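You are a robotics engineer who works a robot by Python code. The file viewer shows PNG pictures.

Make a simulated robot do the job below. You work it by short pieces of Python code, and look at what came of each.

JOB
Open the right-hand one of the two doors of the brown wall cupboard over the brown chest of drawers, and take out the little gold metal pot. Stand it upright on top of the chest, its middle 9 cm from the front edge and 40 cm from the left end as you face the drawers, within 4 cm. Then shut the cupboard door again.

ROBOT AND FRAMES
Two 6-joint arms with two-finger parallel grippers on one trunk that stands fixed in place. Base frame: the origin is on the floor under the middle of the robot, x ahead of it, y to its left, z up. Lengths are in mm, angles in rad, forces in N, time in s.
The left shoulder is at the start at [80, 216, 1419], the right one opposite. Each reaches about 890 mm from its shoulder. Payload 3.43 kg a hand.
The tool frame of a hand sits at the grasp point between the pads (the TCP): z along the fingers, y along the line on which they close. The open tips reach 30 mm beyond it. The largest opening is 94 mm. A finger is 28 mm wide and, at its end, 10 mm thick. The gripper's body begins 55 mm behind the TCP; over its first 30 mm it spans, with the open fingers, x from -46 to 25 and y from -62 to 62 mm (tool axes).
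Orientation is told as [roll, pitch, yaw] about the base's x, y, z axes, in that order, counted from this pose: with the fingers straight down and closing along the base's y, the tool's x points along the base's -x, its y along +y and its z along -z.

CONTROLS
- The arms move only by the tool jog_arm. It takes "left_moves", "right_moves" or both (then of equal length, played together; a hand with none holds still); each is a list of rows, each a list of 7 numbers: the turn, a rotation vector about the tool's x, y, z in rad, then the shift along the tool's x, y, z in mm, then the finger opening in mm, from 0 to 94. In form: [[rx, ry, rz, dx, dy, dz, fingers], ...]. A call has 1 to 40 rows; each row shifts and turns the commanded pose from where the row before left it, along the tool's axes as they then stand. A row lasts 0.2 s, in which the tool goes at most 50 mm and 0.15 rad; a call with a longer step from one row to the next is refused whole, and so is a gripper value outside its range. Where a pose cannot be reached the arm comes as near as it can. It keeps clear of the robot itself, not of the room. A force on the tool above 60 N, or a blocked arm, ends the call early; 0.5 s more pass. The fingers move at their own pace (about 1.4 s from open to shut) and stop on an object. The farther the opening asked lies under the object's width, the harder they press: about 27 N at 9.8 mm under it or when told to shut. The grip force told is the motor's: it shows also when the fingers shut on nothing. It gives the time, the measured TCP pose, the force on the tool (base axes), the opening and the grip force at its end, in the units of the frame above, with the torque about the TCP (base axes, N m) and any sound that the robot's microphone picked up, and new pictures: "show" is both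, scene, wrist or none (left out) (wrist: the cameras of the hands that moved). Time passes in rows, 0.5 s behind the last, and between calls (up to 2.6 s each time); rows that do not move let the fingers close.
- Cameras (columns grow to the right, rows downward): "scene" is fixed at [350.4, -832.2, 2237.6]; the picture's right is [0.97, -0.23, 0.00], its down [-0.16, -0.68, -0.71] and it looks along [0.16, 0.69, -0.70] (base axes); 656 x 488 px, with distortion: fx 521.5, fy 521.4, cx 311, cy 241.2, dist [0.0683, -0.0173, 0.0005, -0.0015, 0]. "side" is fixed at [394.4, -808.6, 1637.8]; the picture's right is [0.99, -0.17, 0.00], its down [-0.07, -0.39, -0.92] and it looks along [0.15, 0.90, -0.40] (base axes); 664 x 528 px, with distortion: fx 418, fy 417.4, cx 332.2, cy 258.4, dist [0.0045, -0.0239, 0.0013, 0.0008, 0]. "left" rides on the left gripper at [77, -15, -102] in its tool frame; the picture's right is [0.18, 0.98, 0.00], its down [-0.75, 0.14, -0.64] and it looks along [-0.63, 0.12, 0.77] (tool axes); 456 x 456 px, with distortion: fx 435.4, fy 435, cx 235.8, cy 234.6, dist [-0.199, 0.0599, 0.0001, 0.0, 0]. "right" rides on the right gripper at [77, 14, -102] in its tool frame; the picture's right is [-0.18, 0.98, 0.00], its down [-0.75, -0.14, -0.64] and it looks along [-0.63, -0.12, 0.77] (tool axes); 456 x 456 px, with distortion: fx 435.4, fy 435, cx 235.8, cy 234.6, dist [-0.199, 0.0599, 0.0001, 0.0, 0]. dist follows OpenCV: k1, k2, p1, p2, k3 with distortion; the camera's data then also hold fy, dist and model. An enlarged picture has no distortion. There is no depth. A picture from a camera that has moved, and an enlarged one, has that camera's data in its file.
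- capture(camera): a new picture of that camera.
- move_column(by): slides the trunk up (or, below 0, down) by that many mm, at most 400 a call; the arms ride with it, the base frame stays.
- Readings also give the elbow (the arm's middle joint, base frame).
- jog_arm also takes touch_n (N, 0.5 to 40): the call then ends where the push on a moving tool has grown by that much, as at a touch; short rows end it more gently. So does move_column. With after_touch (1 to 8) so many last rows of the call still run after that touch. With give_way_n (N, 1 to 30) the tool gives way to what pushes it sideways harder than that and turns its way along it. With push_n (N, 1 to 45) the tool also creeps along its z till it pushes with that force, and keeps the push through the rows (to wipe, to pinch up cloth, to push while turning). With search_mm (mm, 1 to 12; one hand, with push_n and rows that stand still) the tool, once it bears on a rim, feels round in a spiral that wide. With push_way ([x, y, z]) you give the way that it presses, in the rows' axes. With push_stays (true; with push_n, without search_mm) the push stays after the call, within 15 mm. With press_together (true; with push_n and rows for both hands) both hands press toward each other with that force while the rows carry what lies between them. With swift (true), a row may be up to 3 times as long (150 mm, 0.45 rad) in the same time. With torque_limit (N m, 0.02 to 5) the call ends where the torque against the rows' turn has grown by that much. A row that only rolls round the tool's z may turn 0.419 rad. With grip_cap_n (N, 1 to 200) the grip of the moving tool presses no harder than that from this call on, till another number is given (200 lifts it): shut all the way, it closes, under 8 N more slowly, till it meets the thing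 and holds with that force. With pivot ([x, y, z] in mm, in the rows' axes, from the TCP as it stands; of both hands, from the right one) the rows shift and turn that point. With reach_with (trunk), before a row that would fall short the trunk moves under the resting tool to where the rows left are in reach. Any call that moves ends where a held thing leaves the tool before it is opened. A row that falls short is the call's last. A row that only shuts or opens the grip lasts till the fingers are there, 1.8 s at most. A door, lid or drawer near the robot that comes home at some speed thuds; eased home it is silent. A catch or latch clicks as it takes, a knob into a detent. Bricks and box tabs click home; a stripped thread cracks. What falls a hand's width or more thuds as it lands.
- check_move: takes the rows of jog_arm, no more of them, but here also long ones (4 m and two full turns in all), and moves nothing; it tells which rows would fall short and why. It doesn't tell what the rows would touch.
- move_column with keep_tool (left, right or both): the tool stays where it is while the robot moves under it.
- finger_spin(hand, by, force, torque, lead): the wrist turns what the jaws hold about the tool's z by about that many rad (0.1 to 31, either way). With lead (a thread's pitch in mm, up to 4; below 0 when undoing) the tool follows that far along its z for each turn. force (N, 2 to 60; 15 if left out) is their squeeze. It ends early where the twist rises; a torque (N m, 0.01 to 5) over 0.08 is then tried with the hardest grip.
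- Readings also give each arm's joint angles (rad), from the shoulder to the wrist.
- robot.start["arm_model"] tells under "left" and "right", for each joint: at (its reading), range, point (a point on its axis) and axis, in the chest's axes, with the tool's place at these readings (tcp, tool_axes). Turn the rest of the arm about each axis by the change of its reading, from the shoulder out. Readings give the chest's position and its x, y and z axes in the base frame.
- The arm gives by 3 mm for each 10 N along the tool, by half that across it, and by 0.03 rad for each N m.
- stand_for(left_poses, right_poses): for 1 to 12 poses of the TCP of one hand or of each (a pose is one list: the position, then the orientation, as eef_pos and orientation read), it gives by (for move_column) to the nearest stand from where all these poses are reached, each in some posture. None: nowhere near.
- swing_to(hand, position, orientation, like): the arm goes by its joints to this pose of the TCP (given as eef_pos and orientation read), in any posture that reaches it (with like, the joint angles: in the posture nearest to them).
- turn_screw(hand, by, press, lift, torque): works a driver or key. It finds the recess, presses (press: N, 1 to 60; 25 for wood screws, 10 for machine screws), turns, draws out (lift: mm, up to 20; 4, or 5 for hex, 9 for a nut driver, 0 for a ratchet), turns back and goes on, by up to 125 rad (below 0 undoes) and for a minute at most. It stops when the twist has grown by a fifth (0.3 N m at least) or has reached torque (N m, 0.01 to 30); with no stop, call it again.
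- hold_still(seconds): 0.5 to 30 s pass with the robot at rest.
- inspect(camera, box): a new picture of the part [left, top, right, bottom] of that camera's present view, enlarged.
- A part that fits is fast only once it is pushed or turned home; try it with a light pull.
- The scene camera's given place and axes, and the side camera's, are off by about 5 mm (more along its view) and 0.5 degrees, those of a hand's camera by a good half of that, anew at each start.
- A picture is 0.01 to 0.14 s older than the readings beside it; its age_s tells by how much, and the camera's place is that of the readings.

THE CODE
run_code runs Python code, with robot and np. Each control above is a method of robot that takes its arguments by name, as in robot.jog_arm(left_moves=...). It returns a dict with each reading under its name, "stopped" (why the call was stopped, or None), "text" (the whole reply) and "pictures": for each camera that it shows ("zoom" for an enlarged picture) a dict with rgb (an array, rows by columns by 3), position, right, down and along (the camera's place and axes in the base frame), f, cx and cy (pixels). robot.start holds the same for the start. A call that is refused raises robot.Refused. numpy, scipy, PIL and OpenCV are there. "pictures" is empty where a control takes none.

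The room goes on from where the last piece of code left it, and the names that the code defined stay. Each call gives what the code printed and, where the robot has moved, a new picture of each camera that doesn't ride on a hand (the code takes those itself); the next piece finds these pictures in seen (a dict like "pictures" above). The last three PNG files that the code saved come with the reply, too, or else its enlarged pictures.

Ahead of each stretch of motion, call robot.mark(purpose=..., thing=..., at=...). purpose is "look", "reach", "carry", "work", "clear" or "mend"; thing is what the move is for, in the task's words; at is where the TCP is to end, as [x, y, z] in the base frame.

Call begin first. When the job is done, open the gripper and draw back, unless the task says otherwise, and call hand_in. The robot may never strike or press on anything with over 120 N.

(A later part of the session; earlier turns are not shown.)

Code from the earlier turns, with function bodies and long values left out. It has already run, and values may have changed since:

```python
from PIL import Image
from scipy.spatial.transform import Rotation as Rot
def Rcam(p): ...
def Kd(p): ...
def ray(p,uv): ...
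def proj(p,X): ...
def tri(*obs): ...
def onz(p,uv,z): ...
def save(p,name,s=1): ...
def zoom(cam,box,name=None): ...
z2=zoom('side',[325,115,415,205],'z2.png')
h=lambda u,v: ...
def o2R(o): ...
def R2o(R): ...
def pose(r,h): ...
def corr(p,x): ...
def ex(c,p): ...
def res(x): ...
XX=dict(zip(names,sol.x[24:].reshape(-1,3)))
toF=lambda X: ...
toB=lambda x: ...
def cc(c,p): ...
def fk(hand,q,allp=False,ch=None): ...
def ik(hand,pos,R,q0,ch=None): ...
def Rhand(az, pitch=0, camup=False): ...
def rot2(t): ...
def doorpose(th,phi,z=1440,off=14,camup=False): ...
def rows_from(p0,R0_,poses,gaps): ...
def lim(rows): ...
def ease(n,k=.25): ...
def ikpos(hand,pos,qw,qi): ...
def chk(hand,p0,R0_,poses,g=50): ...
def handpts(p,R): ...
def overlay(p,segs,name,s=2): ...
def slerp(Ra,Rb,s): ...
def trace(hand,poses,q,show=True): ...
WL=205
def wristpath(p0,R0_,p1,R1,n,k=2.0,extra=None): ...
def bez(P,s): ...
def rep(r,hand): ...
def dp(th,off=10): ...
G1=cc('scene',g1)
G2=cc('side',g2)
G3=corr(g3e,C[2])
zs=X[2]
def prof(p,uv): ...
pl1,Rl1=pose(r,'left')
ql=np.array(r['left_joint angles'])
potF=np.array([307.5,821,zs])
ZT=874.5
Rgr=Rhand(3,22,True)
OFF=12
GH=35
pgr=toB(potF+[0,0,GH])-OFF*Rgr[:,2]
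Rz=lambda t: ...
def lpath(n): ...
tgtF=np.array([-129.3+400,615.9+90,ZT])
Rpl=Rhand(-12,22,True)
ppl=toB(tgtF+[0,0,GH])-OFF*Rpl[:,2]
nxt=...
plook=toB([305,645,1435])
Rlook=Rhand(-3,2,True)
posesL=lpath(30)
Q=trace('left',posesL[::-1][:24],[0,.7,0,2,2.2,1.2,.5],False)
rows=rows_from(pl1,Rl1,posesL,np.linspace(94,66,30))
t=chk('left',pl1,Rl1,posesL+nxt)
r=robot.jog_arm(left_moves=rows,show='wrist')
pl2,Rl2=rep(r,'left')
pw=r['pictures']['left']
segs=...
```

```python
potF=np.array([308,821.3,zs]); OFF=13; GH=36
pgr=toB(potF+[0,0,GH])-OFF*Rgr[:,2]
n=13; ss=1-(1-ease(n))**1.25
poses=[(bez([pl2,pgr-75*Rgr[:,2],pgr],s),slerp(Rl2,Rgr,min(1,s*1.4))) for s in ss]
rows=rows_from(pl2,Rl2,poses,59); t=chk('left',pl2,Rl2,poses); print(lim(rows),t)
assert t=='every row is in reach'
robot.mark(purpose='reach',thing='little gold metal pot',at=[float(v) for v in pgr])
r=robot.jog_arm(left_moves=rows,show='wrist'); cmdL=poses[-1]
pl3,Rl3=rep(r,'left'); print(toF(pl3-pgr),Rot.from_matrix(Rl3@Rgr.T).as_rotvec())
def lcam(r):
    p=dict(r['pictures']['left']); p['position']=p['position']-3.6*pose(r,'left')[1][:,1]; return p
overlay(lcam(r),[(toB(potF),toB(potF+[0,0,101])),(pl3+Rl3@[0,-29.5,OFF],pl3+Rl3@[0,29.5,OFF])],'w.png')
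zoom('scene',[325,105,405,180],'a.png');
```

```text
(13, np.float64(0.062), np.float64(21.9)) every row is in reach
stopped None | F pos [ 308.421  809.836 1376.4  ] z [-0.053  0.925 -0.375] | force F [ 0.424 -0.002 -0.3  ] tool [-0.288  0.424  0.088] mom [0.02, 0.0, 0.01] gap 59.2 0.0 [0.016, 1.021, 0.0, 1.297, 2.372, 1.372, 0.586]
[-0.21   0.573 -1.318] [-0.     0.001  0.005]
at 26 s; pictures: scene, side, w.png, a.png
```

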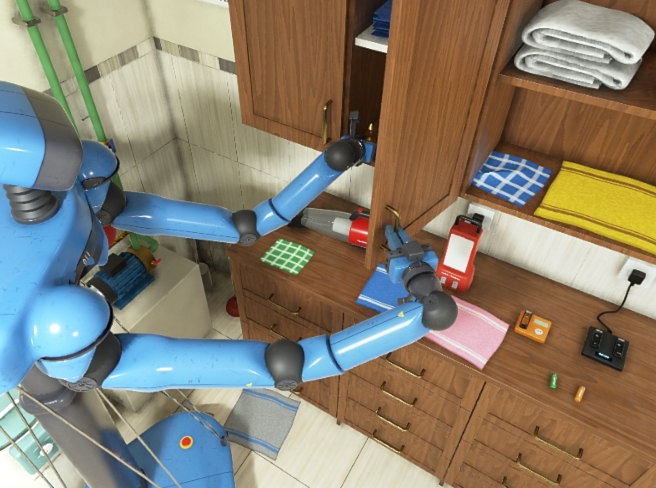

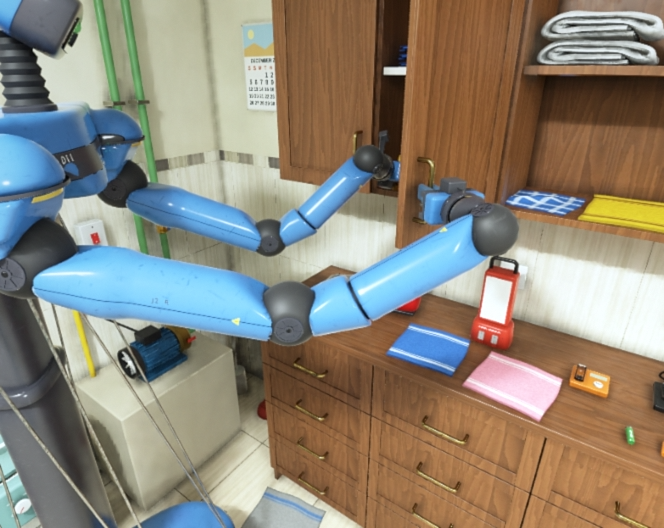

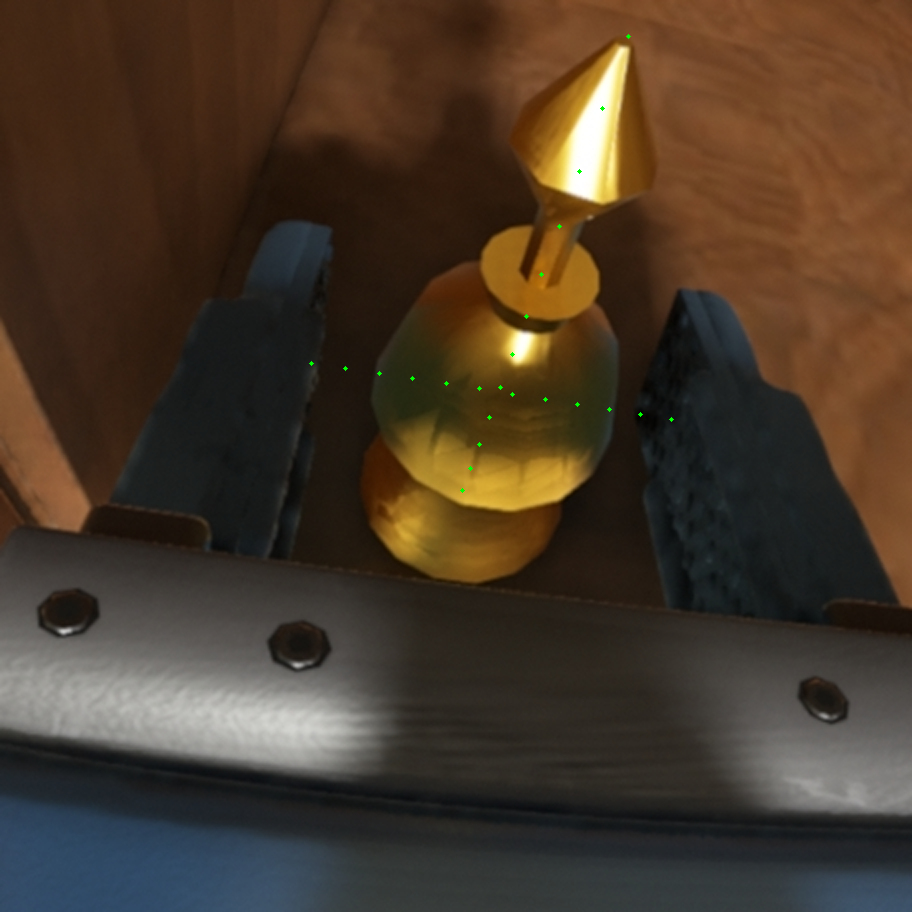

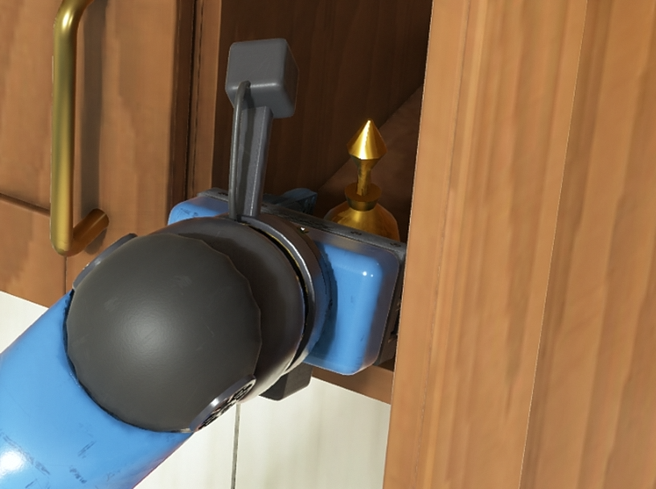

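```python
r=robot.jog_arm(left_moves=[[0,0,0,0,0,0,0]],grip_cap_n=22,show='wrist')
pl4,Rl4=rep(r,'left')
overlay(lcam(r),[(toB(potF),toB(potF+[0,0,101]))],'w.png')
potT=[Rl4.T@(toB(potF+[0,0,z])-pl4) for z in(0,101)]; print(potT)
```

```text
stopped None | F pos [ 307.855  809.839 1376.6  ] z [-0.053  0.926 -0.374] | force F [ 0.216  0.777 -0.1  ] tool [0.192 0.26  0.745] mom [0.0, -0.03, 0.04] gap 38.6 20.8 [0.016, 1.019, 0.0, 1.3, 2.37, 1.37, 0.586]
left_mean force [-0.1, 0.15, -0.13]
right_mean force [-3.74, -3.0, -5.24]
[array([-32.605,   0.771,  25.455]), array([ 61.085,   0.846, -12.27 ])]
at 28 s; pictures: scene, side, w.png
```

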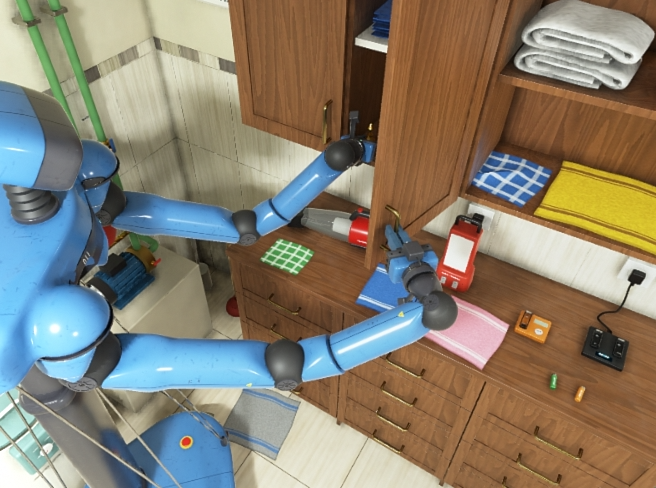

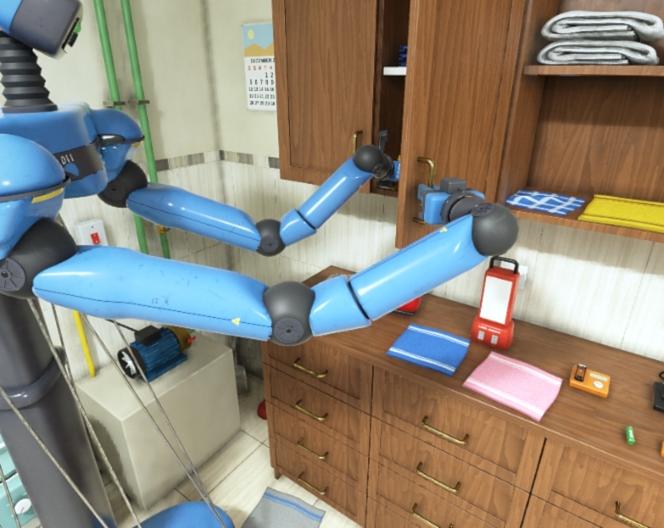

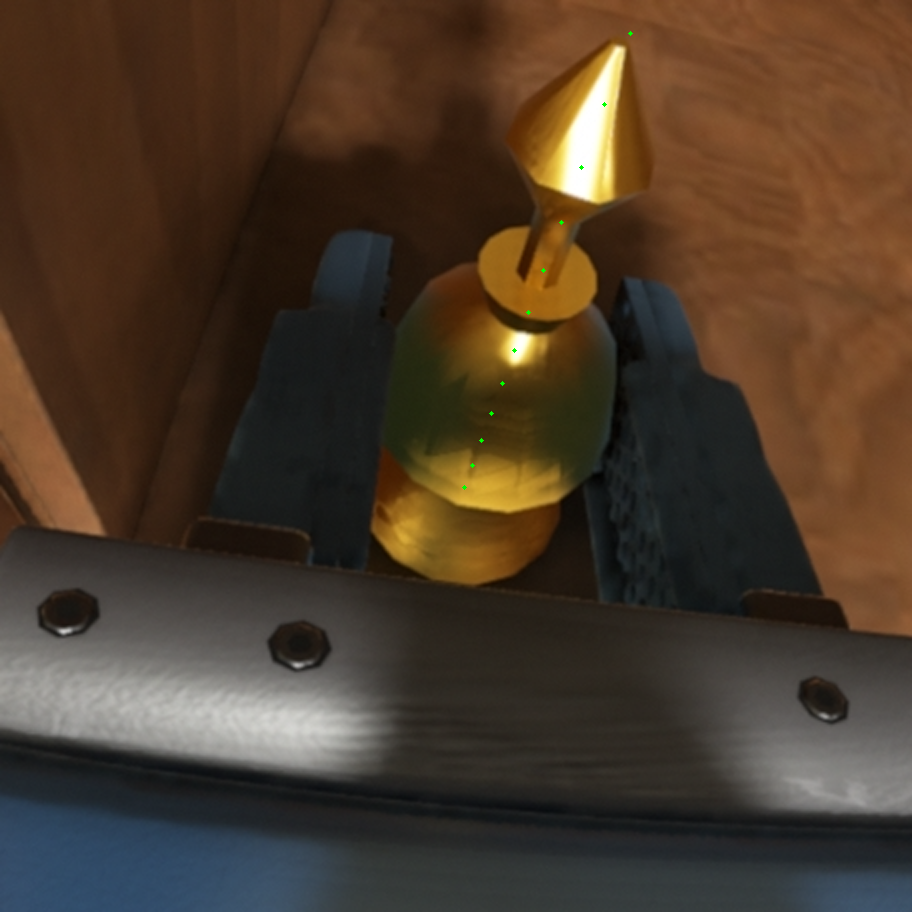

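```python
from scipy.interpolate import PchipInterpolator
def spline(W):
    W=np.array(W,float); t=np.r_[0,np.cumsum(np.linalg.norm(np.diff(W,axis=0),axis=1))]; return PchipInterpolator(t/t[-1],W),t[-1]
tgtF=np.array([270.6,705.9,ZT])
sp,L=spline([potF,potF+[0,-5,12],potF+[1,-35,22],potF+[1,-80,18],[307,711,zs-15],[300,704,zs-100],[275,705,1020],[*tgtF[:2],940],[*tgtF[:2],ZT+16]])
Rpl=Rhand(-10,22,True)
poses=[]
for s in ease(26,.3):
    R=slerp(Rl4,Rpl,np.clip((s-.25)/.65,0,1)); poses.append((toB(sp(s))-R@potT[0],R))
rows=rows_from(pl4,Rl4,poses,0); t=chk('left',pl4,Rl4,poses,0); print(L,lim(rows),t)
assert t=='every row is in reach'
ppl=toB(tgtF)-Rpl@potT[0]
robot.mark(purpose='carry',thing='little gold metal pot',at=[float(v) for v in ppl])
r=robot.jog_arm(left_moves=rows,show='wrist')
pl5,Rl5=rep(r,'left'); rep(r,'right'); print(toF(pl5+Rl5@potT[0]))
seg=[(pl5+Rl5@potT[0],pl5+Rl5@potT[1])]
overlay(lcam(r),seg,'w.png')
edge=[(toB([100,615.9,ZT]),toB([450,615.9,ZT])),(toB(tgtF-[20,0,0]),toB(tgtF+[20,0,0]))]
overlay(cc('scene',zoom('scene',[270,235,380,320])),seg+edge,'a.png',1.5);overlay(cc('side',zoom('side',[295,285,405,375])),seg+edge,'b.png',1.5)
```

```text
568.1480507352658 (26, np.float64(0.02), np.float64(32.6)) every row is in reach
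stopped None | F pos [267.24  694.221 930.8  ] z [ 0.164  0.912 -0.375] | force F [-0.002 -0.424 -1.   ] tool [-1.084  0.068 -0.012] mom [0.0, 0.0, -0.01] gap 38.6 20.8 [-0.03, 0.276, 0.0, 1.173, 2.051, 0.674, 1.267]
stopped None | F pos [ 562.018  442.038 1440.5  ] z [-0.727  0.687 -0.006] | force F [-0.096 -5.02  -5.7  ] tool [ 5.704  3.74  -3.342] mom [-0.06, -0.14, 0.01] gap 9.9 26.6 [0.096, 1.178, 0.0, 0.913, -1.517, 1.688, 2.093]
[270.136 705.239 891.028]
at 34 s; pictures: scene, side, w.png, a.png, b.png
```

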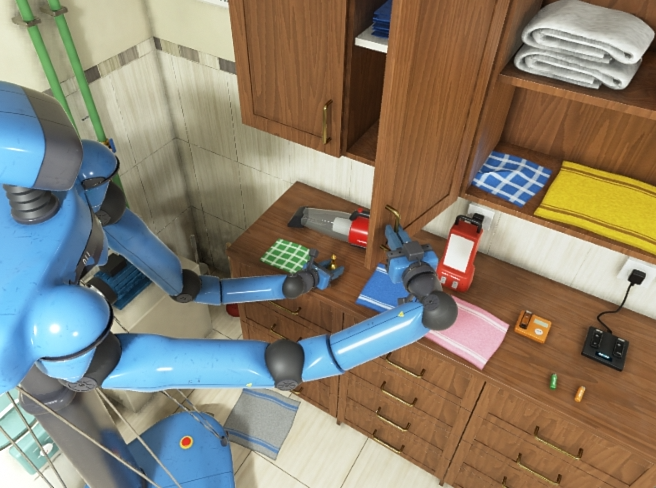

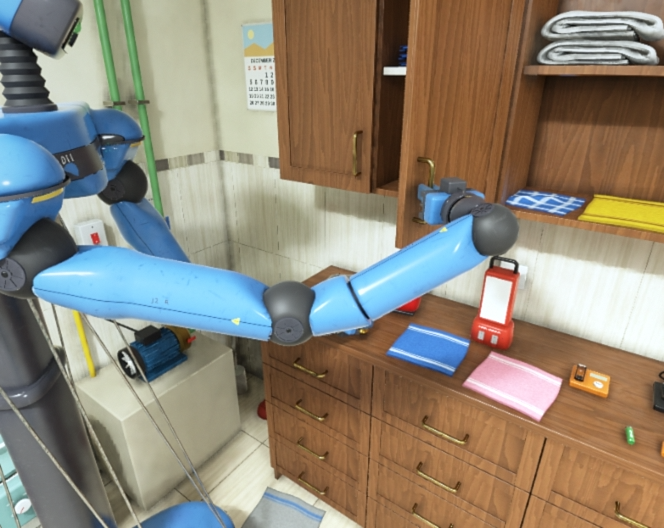

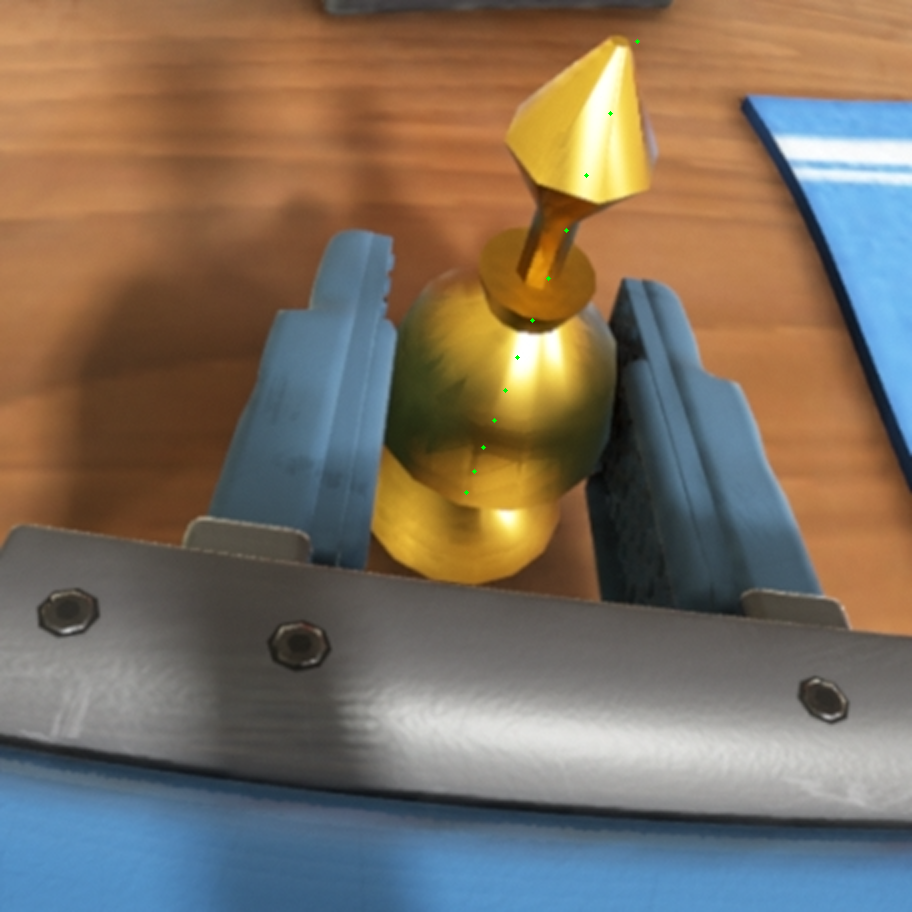

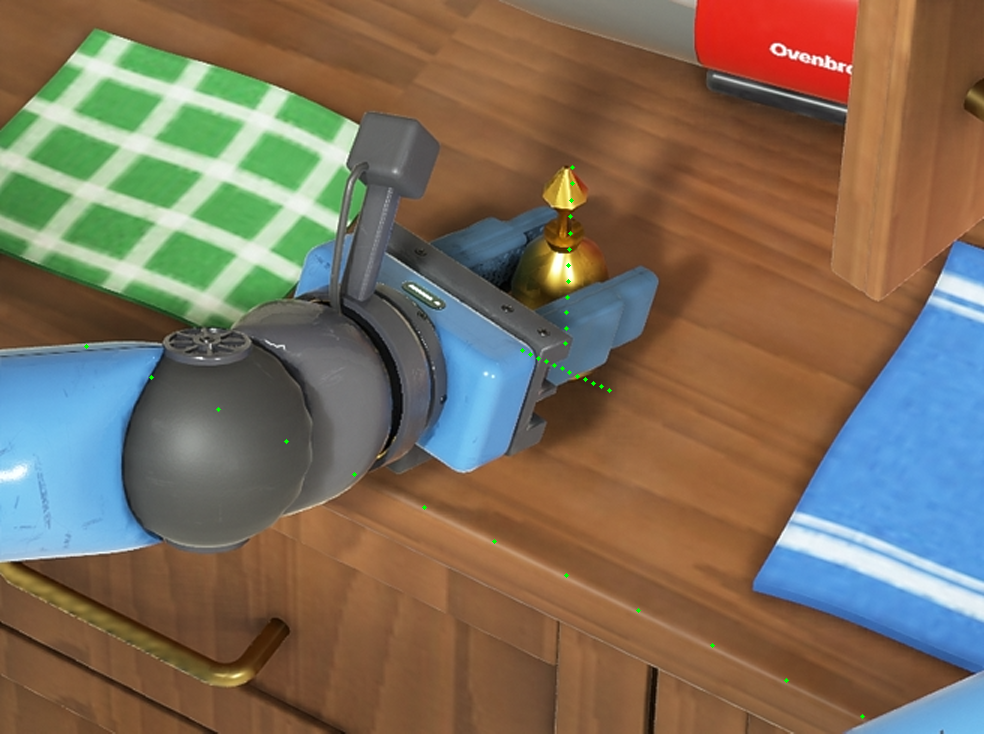

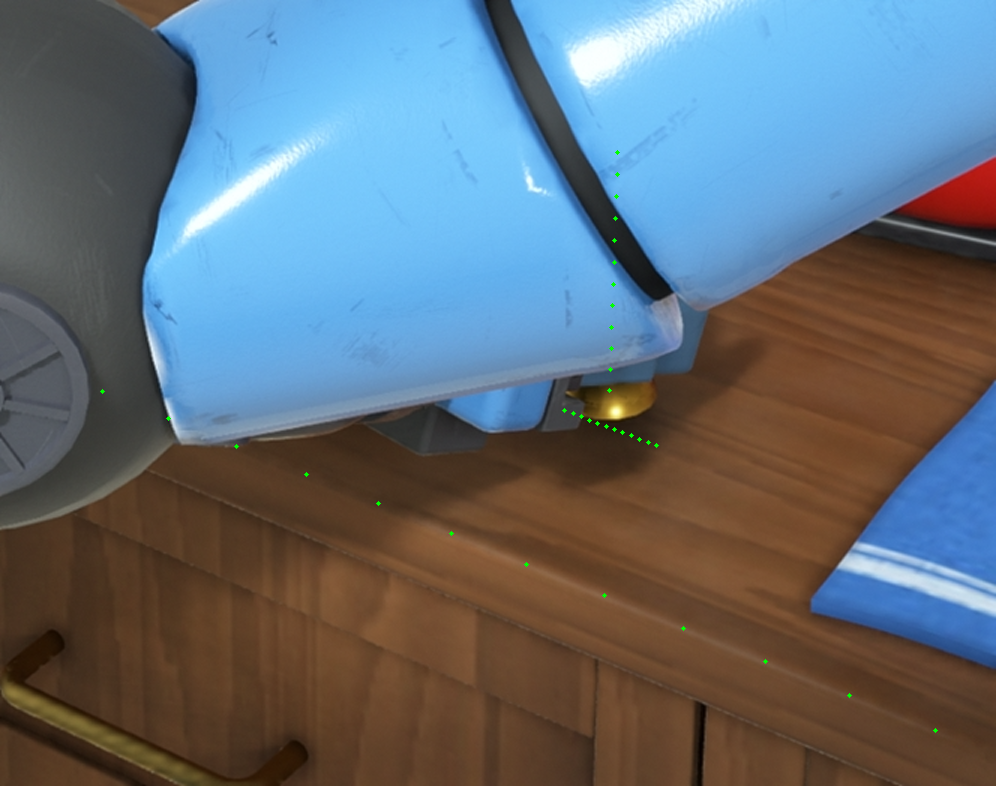

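```python
dz=np.cumsum([4,4,3,2,1.5,1.2,1,1,1,1,1,1,1,1])
poses=[(pl5-[0,0,d],Rl5) for d in dz]
robot.mark(purpose='carry',thing='little gold metal pot',at=[float(v) for v in ppl])
r=robot.jog_arm(left_moves=rows_from(pl5,Rl5,poses,0),touch_n=2,show='wrist')
pl6,Rl6=rep(r,'left'); print(toF(pl6+Rl6@potT[0]))
seg=[(pl6+Rl6@potT[0],pl6+Rl6@potT[1])]
overlay(lcam(r),seg,'w.png',1.5)
overlay(cc('side',zoom('side',[325,305,395,365])),[],'b.png',1.5)
```

```text
stopped stopped in row 6 (left hand): the force on the tool changed by as much as was asked; the commanded pose now lies on the row's line, as far along as the tool got | F pos [266.256 695.357 918.6  ] z [ 0.164  0.913 -0.373] | force F [0.495 0.068 0.4  ] tool [ 0.427  0.477 -0.006] mom [0.03, 0.01, 0.01] gap 38.6 20.6 [-0.03, 0.288, 0.0, 1.117, 1.997, 0.653, 1.335]
stopped in row 6 (left hand) the force on the tool changed by as much as was asked; the commanded pose now lies on the row's line, as far along as the tool got
[269.165 706.454 878.85 ]
at 35 s; pictures: scene, side, w.png, b.png
```

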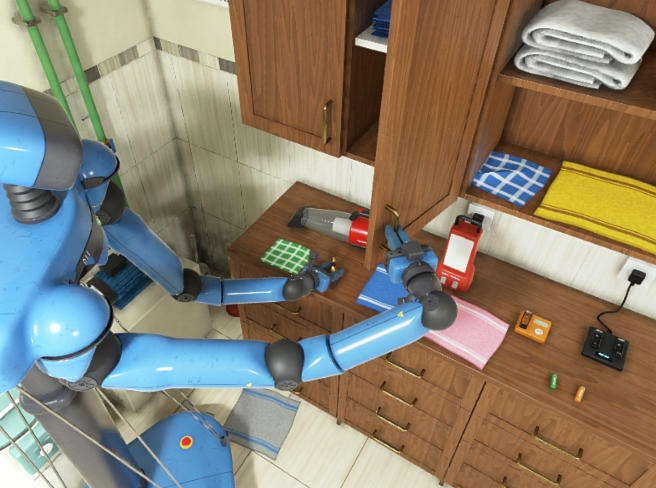

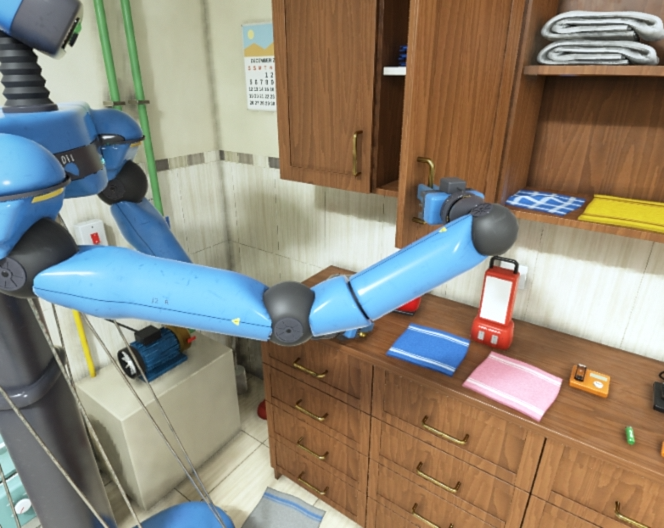

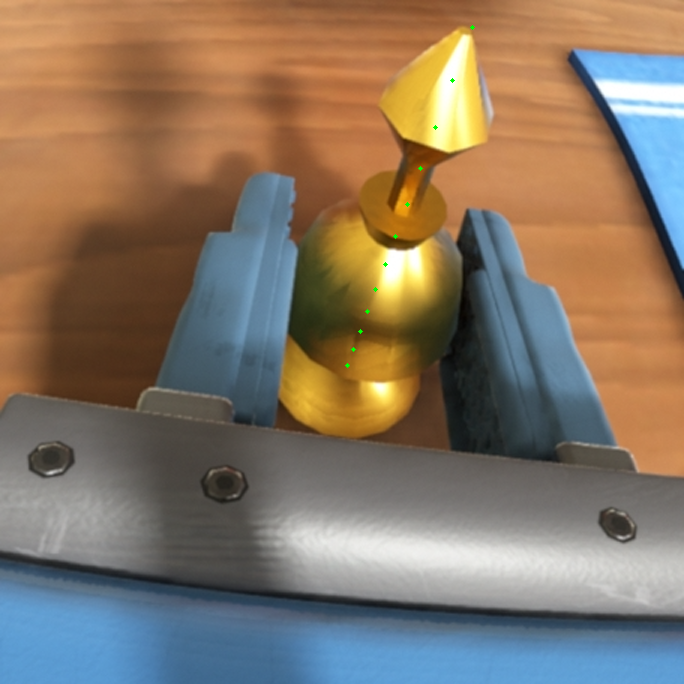

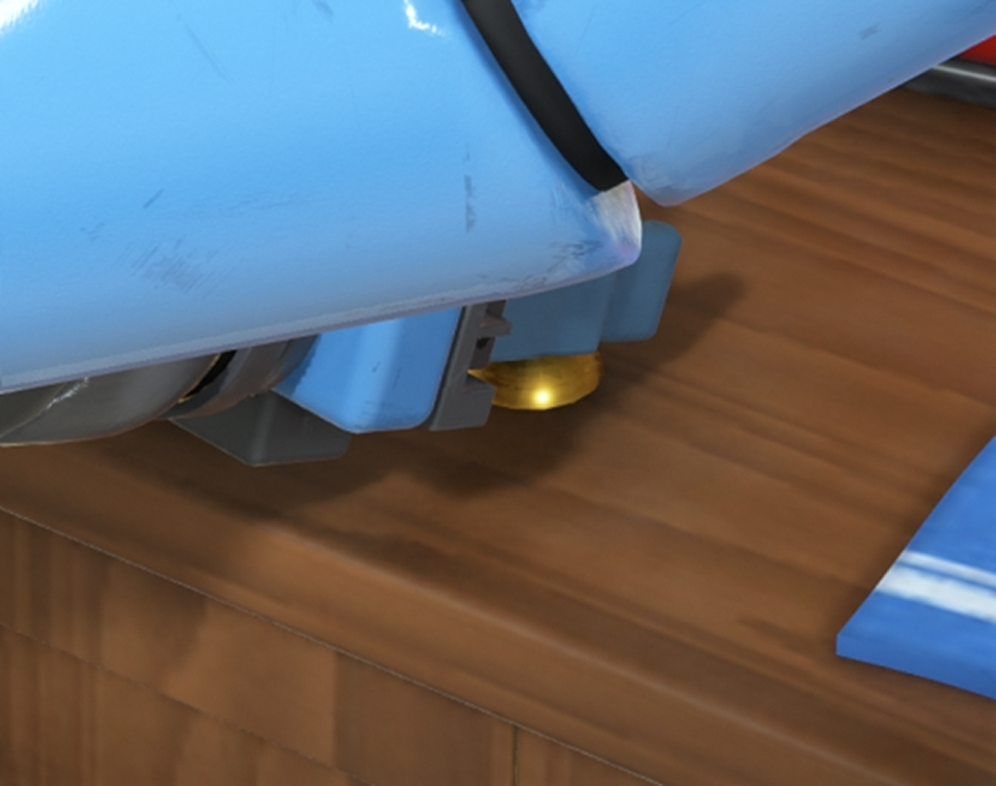

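```python
rr=robot.hold_still(seconds=0.5); print(rr.get('left_mean force'),rr['left_wrist_force'])
fz=(rr.get('left_mean force') or rr['left_wrist_force'])[2]
if fz>-0.4:
    pl6,Rl6=pose(rr,'left')
    pend=pl6-170*Rl6[:,2]
    robot.mark(purpose='clear',thing='little gold metal pot',at=[float(v) for v in pend])
    poses=[(pl6,Rl6)]+[(pl6+(pend-pl6)*s,Rl6) for s in ease(9,.35)]
    r=robot.jog_arm(left_moves=rows_from(pl6,Rl6,poses,[62]+list(np.linspace(68,94,9))),show='wrist')
    pl7,Rl7=rep(r,'left'); rep(r,'right')
    ZT=878.8
    overlay(lcam(r),[(toB([270.6,705.9,ZT]),toB([270.6,705.9,ZT+101]))],'w.png',1.5)
    zoom('scene',[295,235,375,300],'a.png')
```

```text
[0.11, 0.25, 0.88] [0.3, 0.3, 0.6]
stopped None | F pos [236.815 538.741 982.8  ] z [ 0.162  0.913 -0.375] | force F [0.355 0.352 0.1  ] tool [0.247 0.288 0.341] mom [0.0, -0.03, -0.02] gap 93.4 0.0 [-0.319, -0.07, 0.0, 1.765, 2.11, 1.049, 1.168]
stopped None | F pos [ 560.811  441.267 1440.6  ] z [-0.725  0.688 -0.004] | force F [-0.146 -0.989 -1.1  ] tool [ 1.099  0.823 -0.57 ] mom [-0.04, -0.05, -0.07] gap 9.9 27.3 [0.096, 1.176, 0.0, 0.918, -1.515, 1.688, 2.093]
at 39 s; pictures: scene, side, w.png, a.png
```

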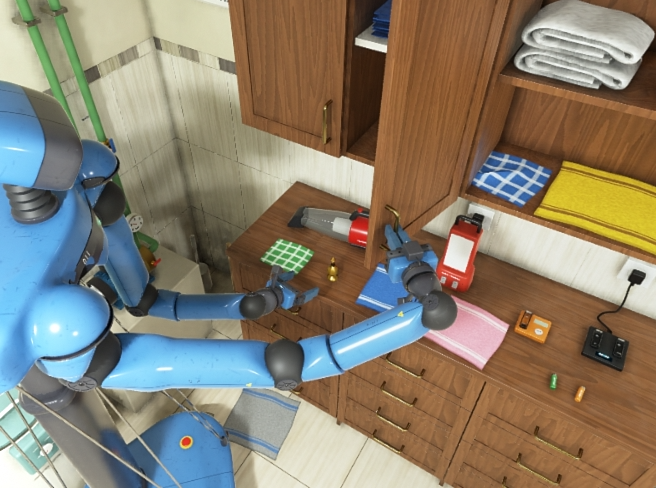

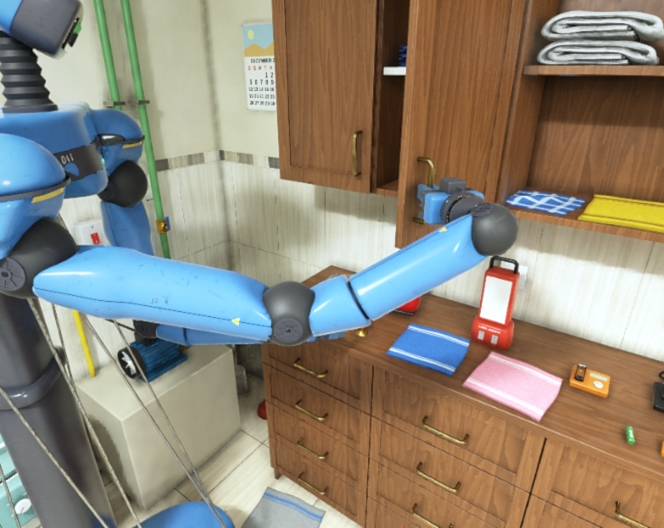

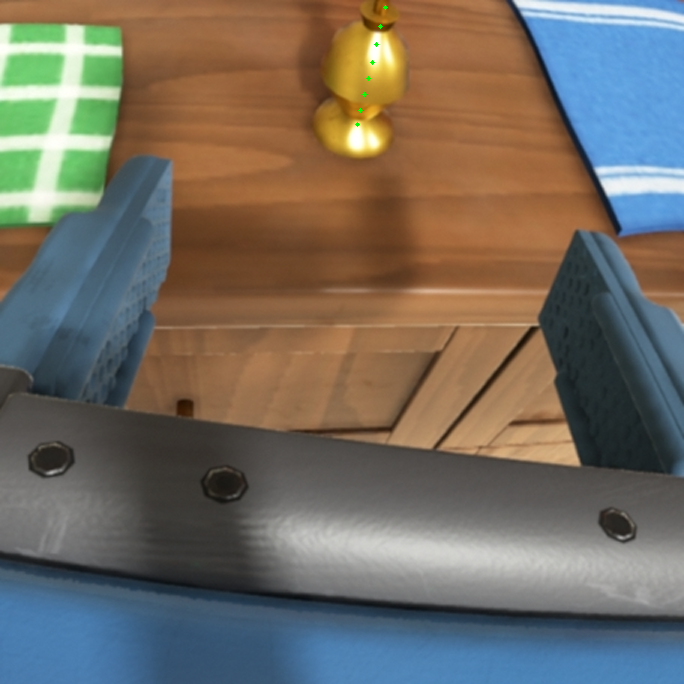

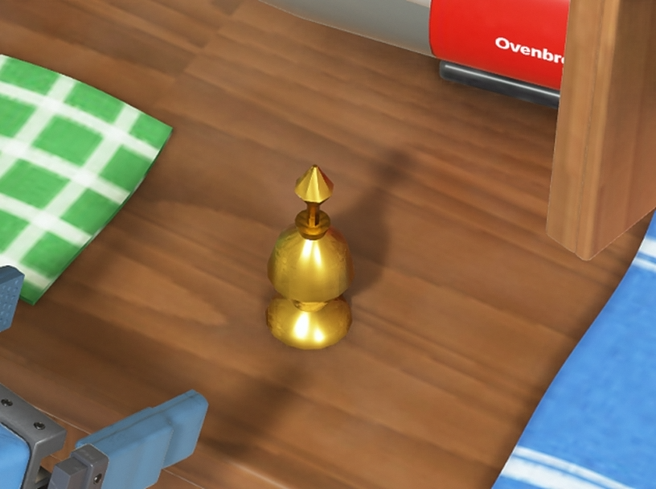

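```python
p1,R1=pose(r,'right'); e76=p1-dp(76)[0]
ths=76+(2.5-76)*ease(22,.28)
poses=[(dp(t)[0]+e76*t/76+toB([-.8,0,-.8])*(1-t/76),dp(t)[1]) for t in ths]
t=chk('right',p1,R1,poses+[dp(-1)],0); print(t); assert t=='every row is in reach'
robot.mark(purpose='work',thing='right-hand cupboard door (push it shut)',at=[float(v) for v in dp(0)[0]])
r=robot.jog_arm(right_moves=rows_from(p1,R1,poses,0),show='wrist'); cmdR=poses[-1]
p1,R1=rep(r,'right'); print(toF(cmdR[0]),toF(cmdR[1][:,2]))
save(r['pictures']['right'],'w.png',1.5)
```

```text
every row is in reach
stopped None | F pos [ 277.947  713.824 1440.4  ] z [-0.177  0.984  0.001] | force F [-0.631  1.064  5.   ] tool [-4.997  0.446  1.165] mom [0.0, 0.06, 0.06] gap 9.9 26.6 [-0.623, 1.11, 0.0, 1.051, -2.571, 0.677, 2.677]
[ 277.56   713.515 1439.246] [-0.179  0.984  0.   ]
at 44 s; pictures: scene, side, w.png
```

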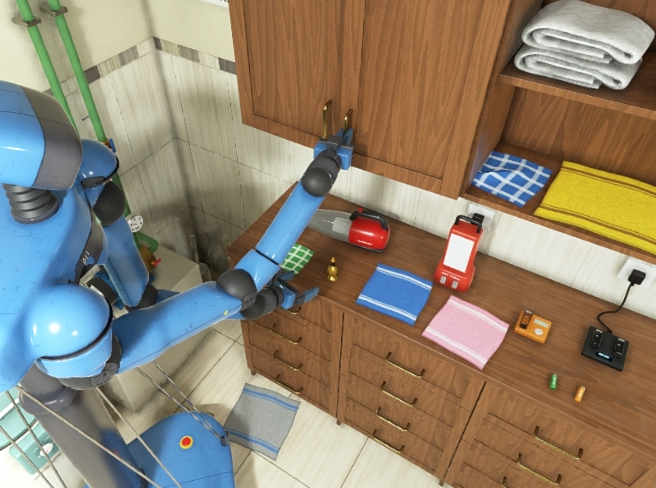

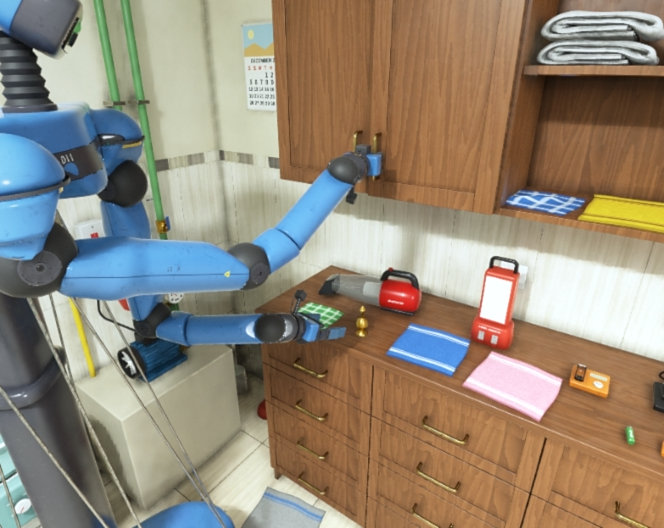

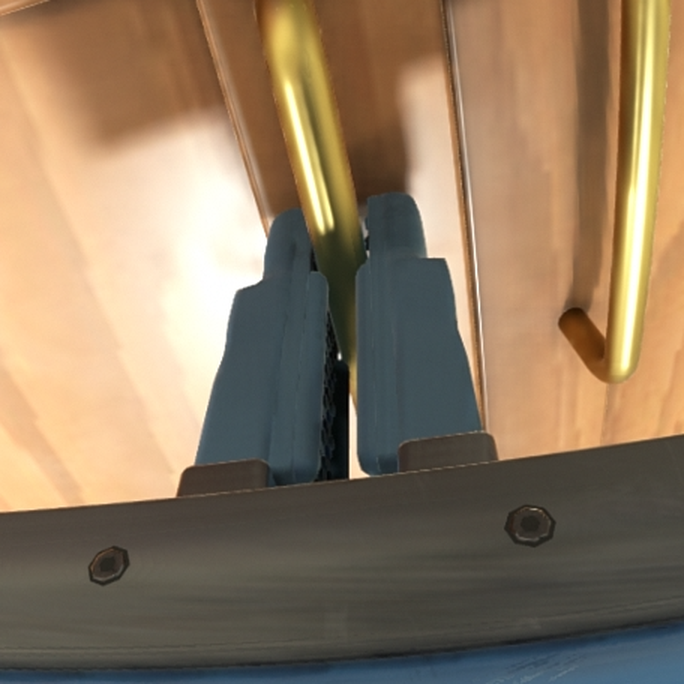

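```python
ths=[1.9,1.3,.8,.4,.1,-.15,-.4,-.6,-.8]
poses=[(dp(t)[0]+toB([-.8,0,0]),dp(t)[1]) for t in ths]
robot.mark(purpose='work',thing='right-hand cupboard door (push it shut)',at=[float(v) for v in dp(0)[0]])
r=robot.jog_arm(right_moves=rows_from(*cmdR,poses,0),touch_n=6,show='wrist')
p1,R1=rep(r,'right')
save(r['pictures']['right'],'w.png',1.5)
```

```text
stopped stopped in row 9 (right hand): the force on the tool changed by as much as was asked; the commanded pose now lies on the row's line, as far along as the tool got | F pos [ 275.97   728.189 1440.2  ] z [-0.129  0.992 -0.002] | force F [-0.228 -3.039  2.4  ] tool [-2.395  0.619 -2.989] mom [0.21, 0.0, 0.04] gap 9.9 26.7 [-0.646, 1.152, 0.0, 0.958, -2.646, 0.607, 2.721]
heard click
stopped in row 9 (right hand) the force on the tool changed by as much as was asked; the commanded pose now lies on the row's line, as far along as the tool got
at 46 s; pictures: scene, side, w.png
```

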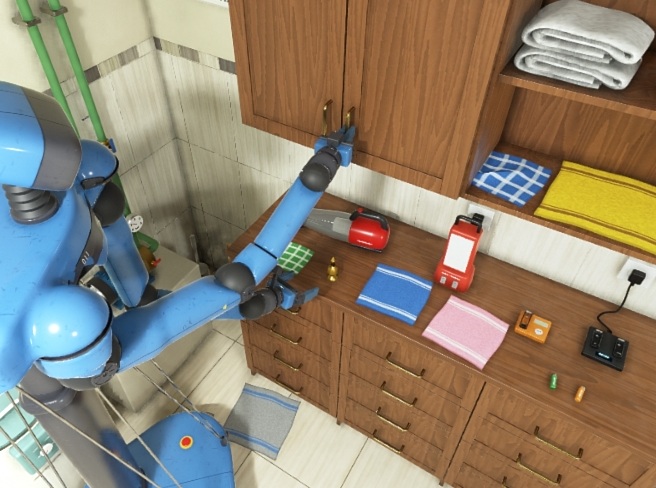

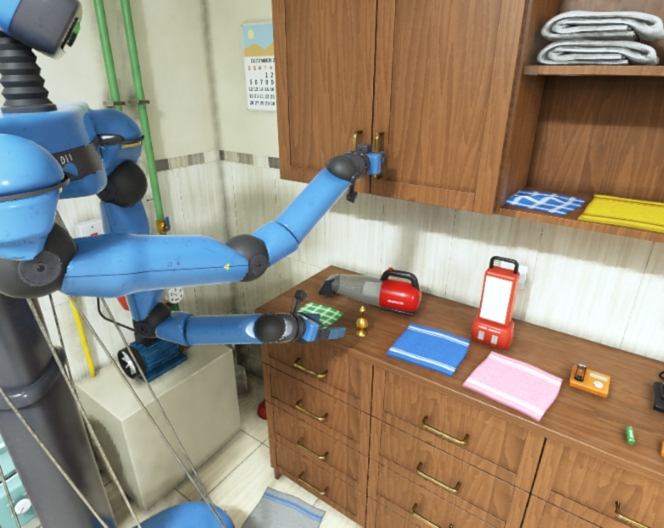

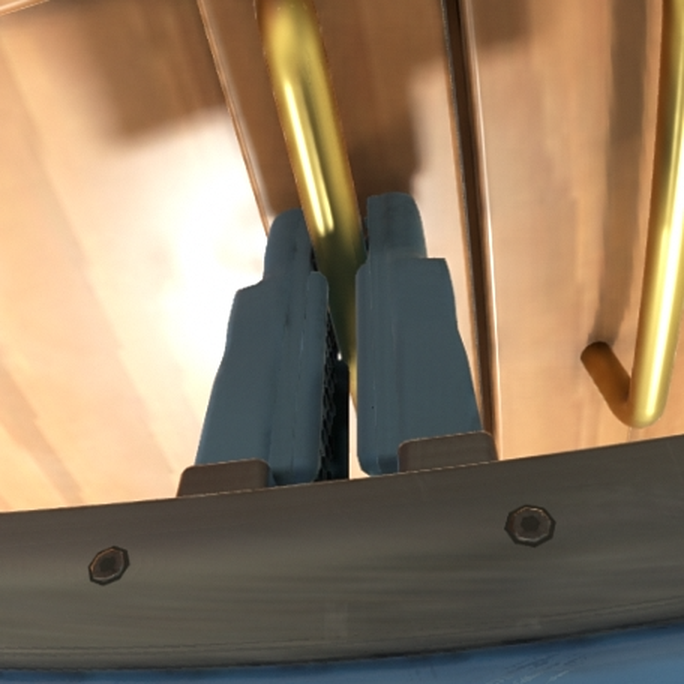

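```python
pend=p1-150*R1[:,2]+[0,0,-30]
poses=[(p1,R1)]+[(bez([p1,p1-80*R1[:,2],pend],s),R1) for s in ease(8,.35)]
t=chk('right',p1,R1,poses); print(t); assert t=='every row is in reach'
robot.mark(purpose='clear',thing='handle of the right-hand cupboard door',at=[float(v) for v in pend])
r=robot.jog_arm(right_moves=rows_from(p1,R1,poses,[44,44,44,50,62,74,86,94,94]))
rep(r,'right');rep(r,'left')
e2=zoom('side',[325,115,415,205])
Image.fromarray(np.hstack([z2['rgb'],e2['rgb']])).save('cmp.png')
f1=zoom('scene',[295,235,375,300],'a.png'); f2=zoom('side',[325,290,405,360],'b.png')
```

```text
every row is in reach
stopped None | F pos [ 296.292  581.712 1408.6  ] z [-0.125  0.992 -0.001] | force F [ 0.285  0.423 -0.4  ] tool [ 0.4   -0.335  0.384] mom [0.0, 0.02, -0.02] gap 93.6 0.0 [-0.567, 0.745, 0.0, 1.742, -2.714, 0.969, 2.883]
stopped None | F pos [236.954 538.174 982.6  ] z [ 0.16   0.914 -0.374] | force F [ 0.07  -0.071 -0.3  ] tool [-0.3    0.083  0.058] mom [-0.02, 0.02, 0.04] gap 93.4 0.1 [-0.319, -0.07, 0.0, 1.765, 2.11, 1.047, 1.168]
at 49 s; pictures: scene, side, cmp.png, a.png, b.png
```

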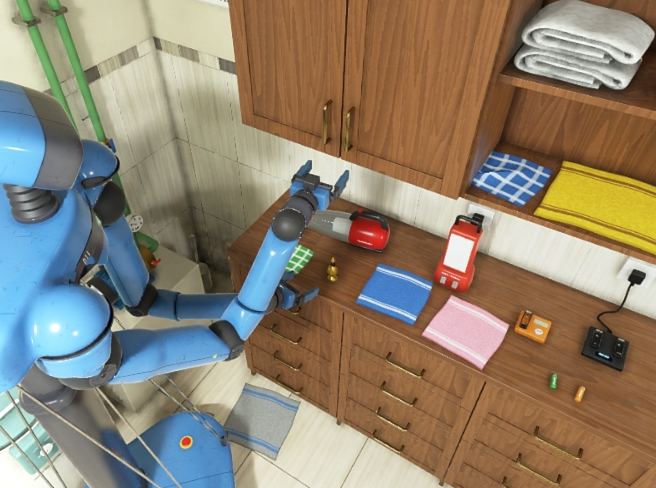

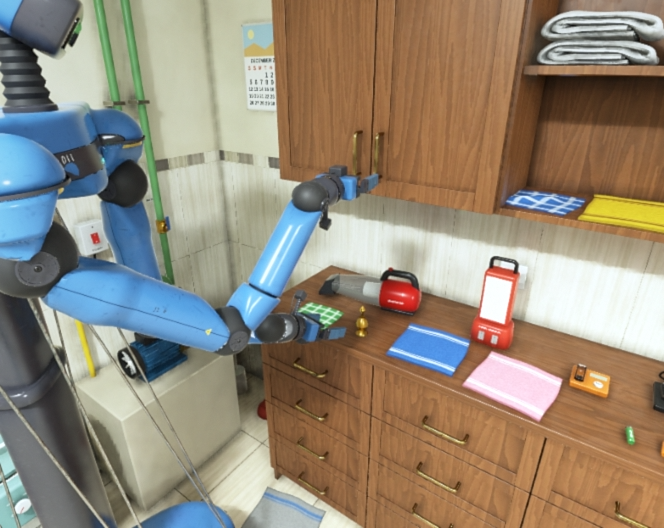

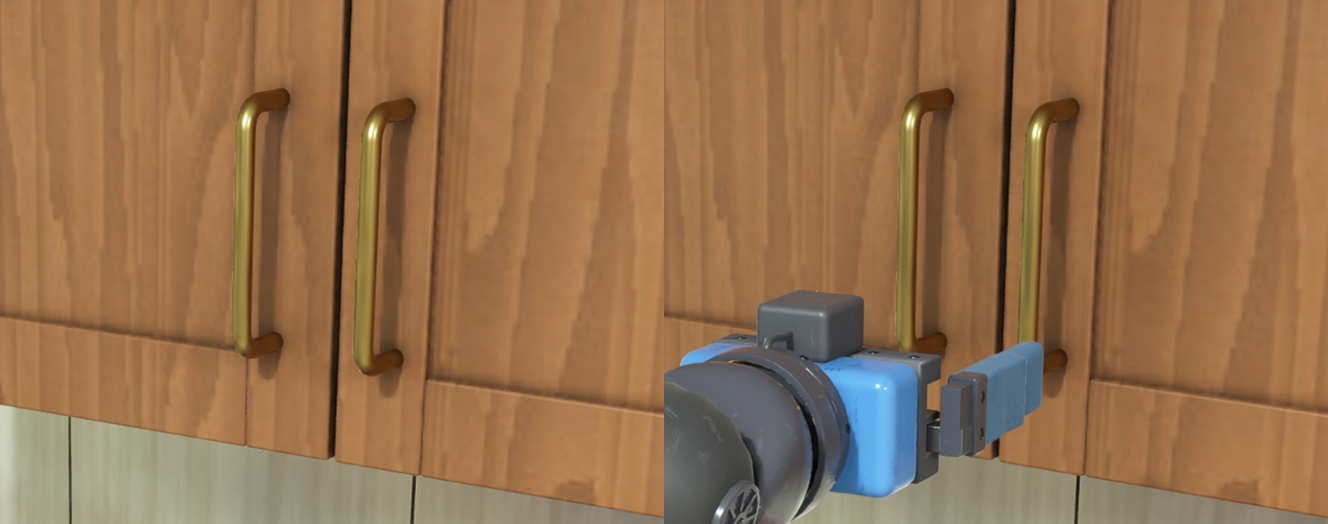

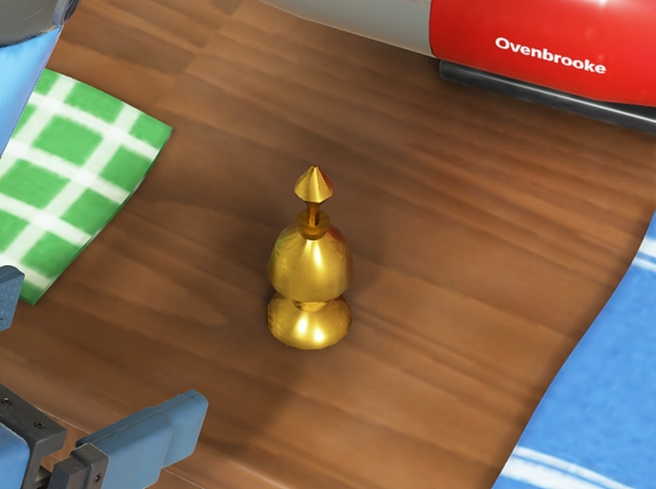

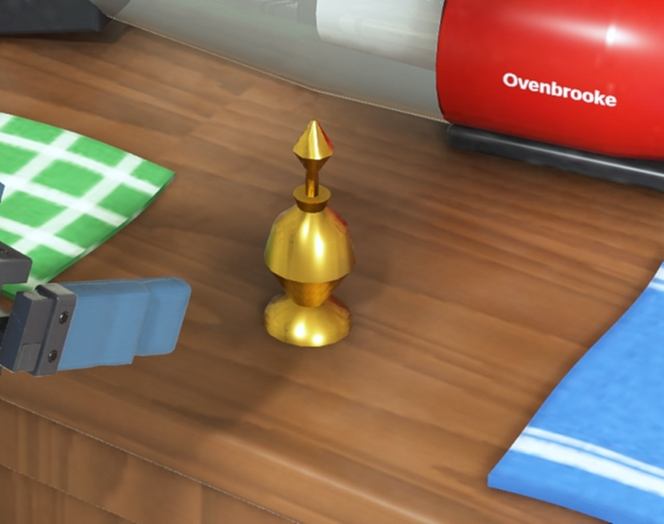

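```python
X,e=tri((cc('scene',f1),(315,166)),(cc('side',f2),(314,120)));print(toF(X),e,'from left end / front edge:',(toF(X)-toF(XX['cFL']))[:2])
```

```text
[267.464 703.742 979.035] [0.0, 0.0] from left end / front edge: [396.885  87.852]
at 49 s; pictures: none, as the robot has not moved
```

Request:
hand_in()

```text
Handed in.
```

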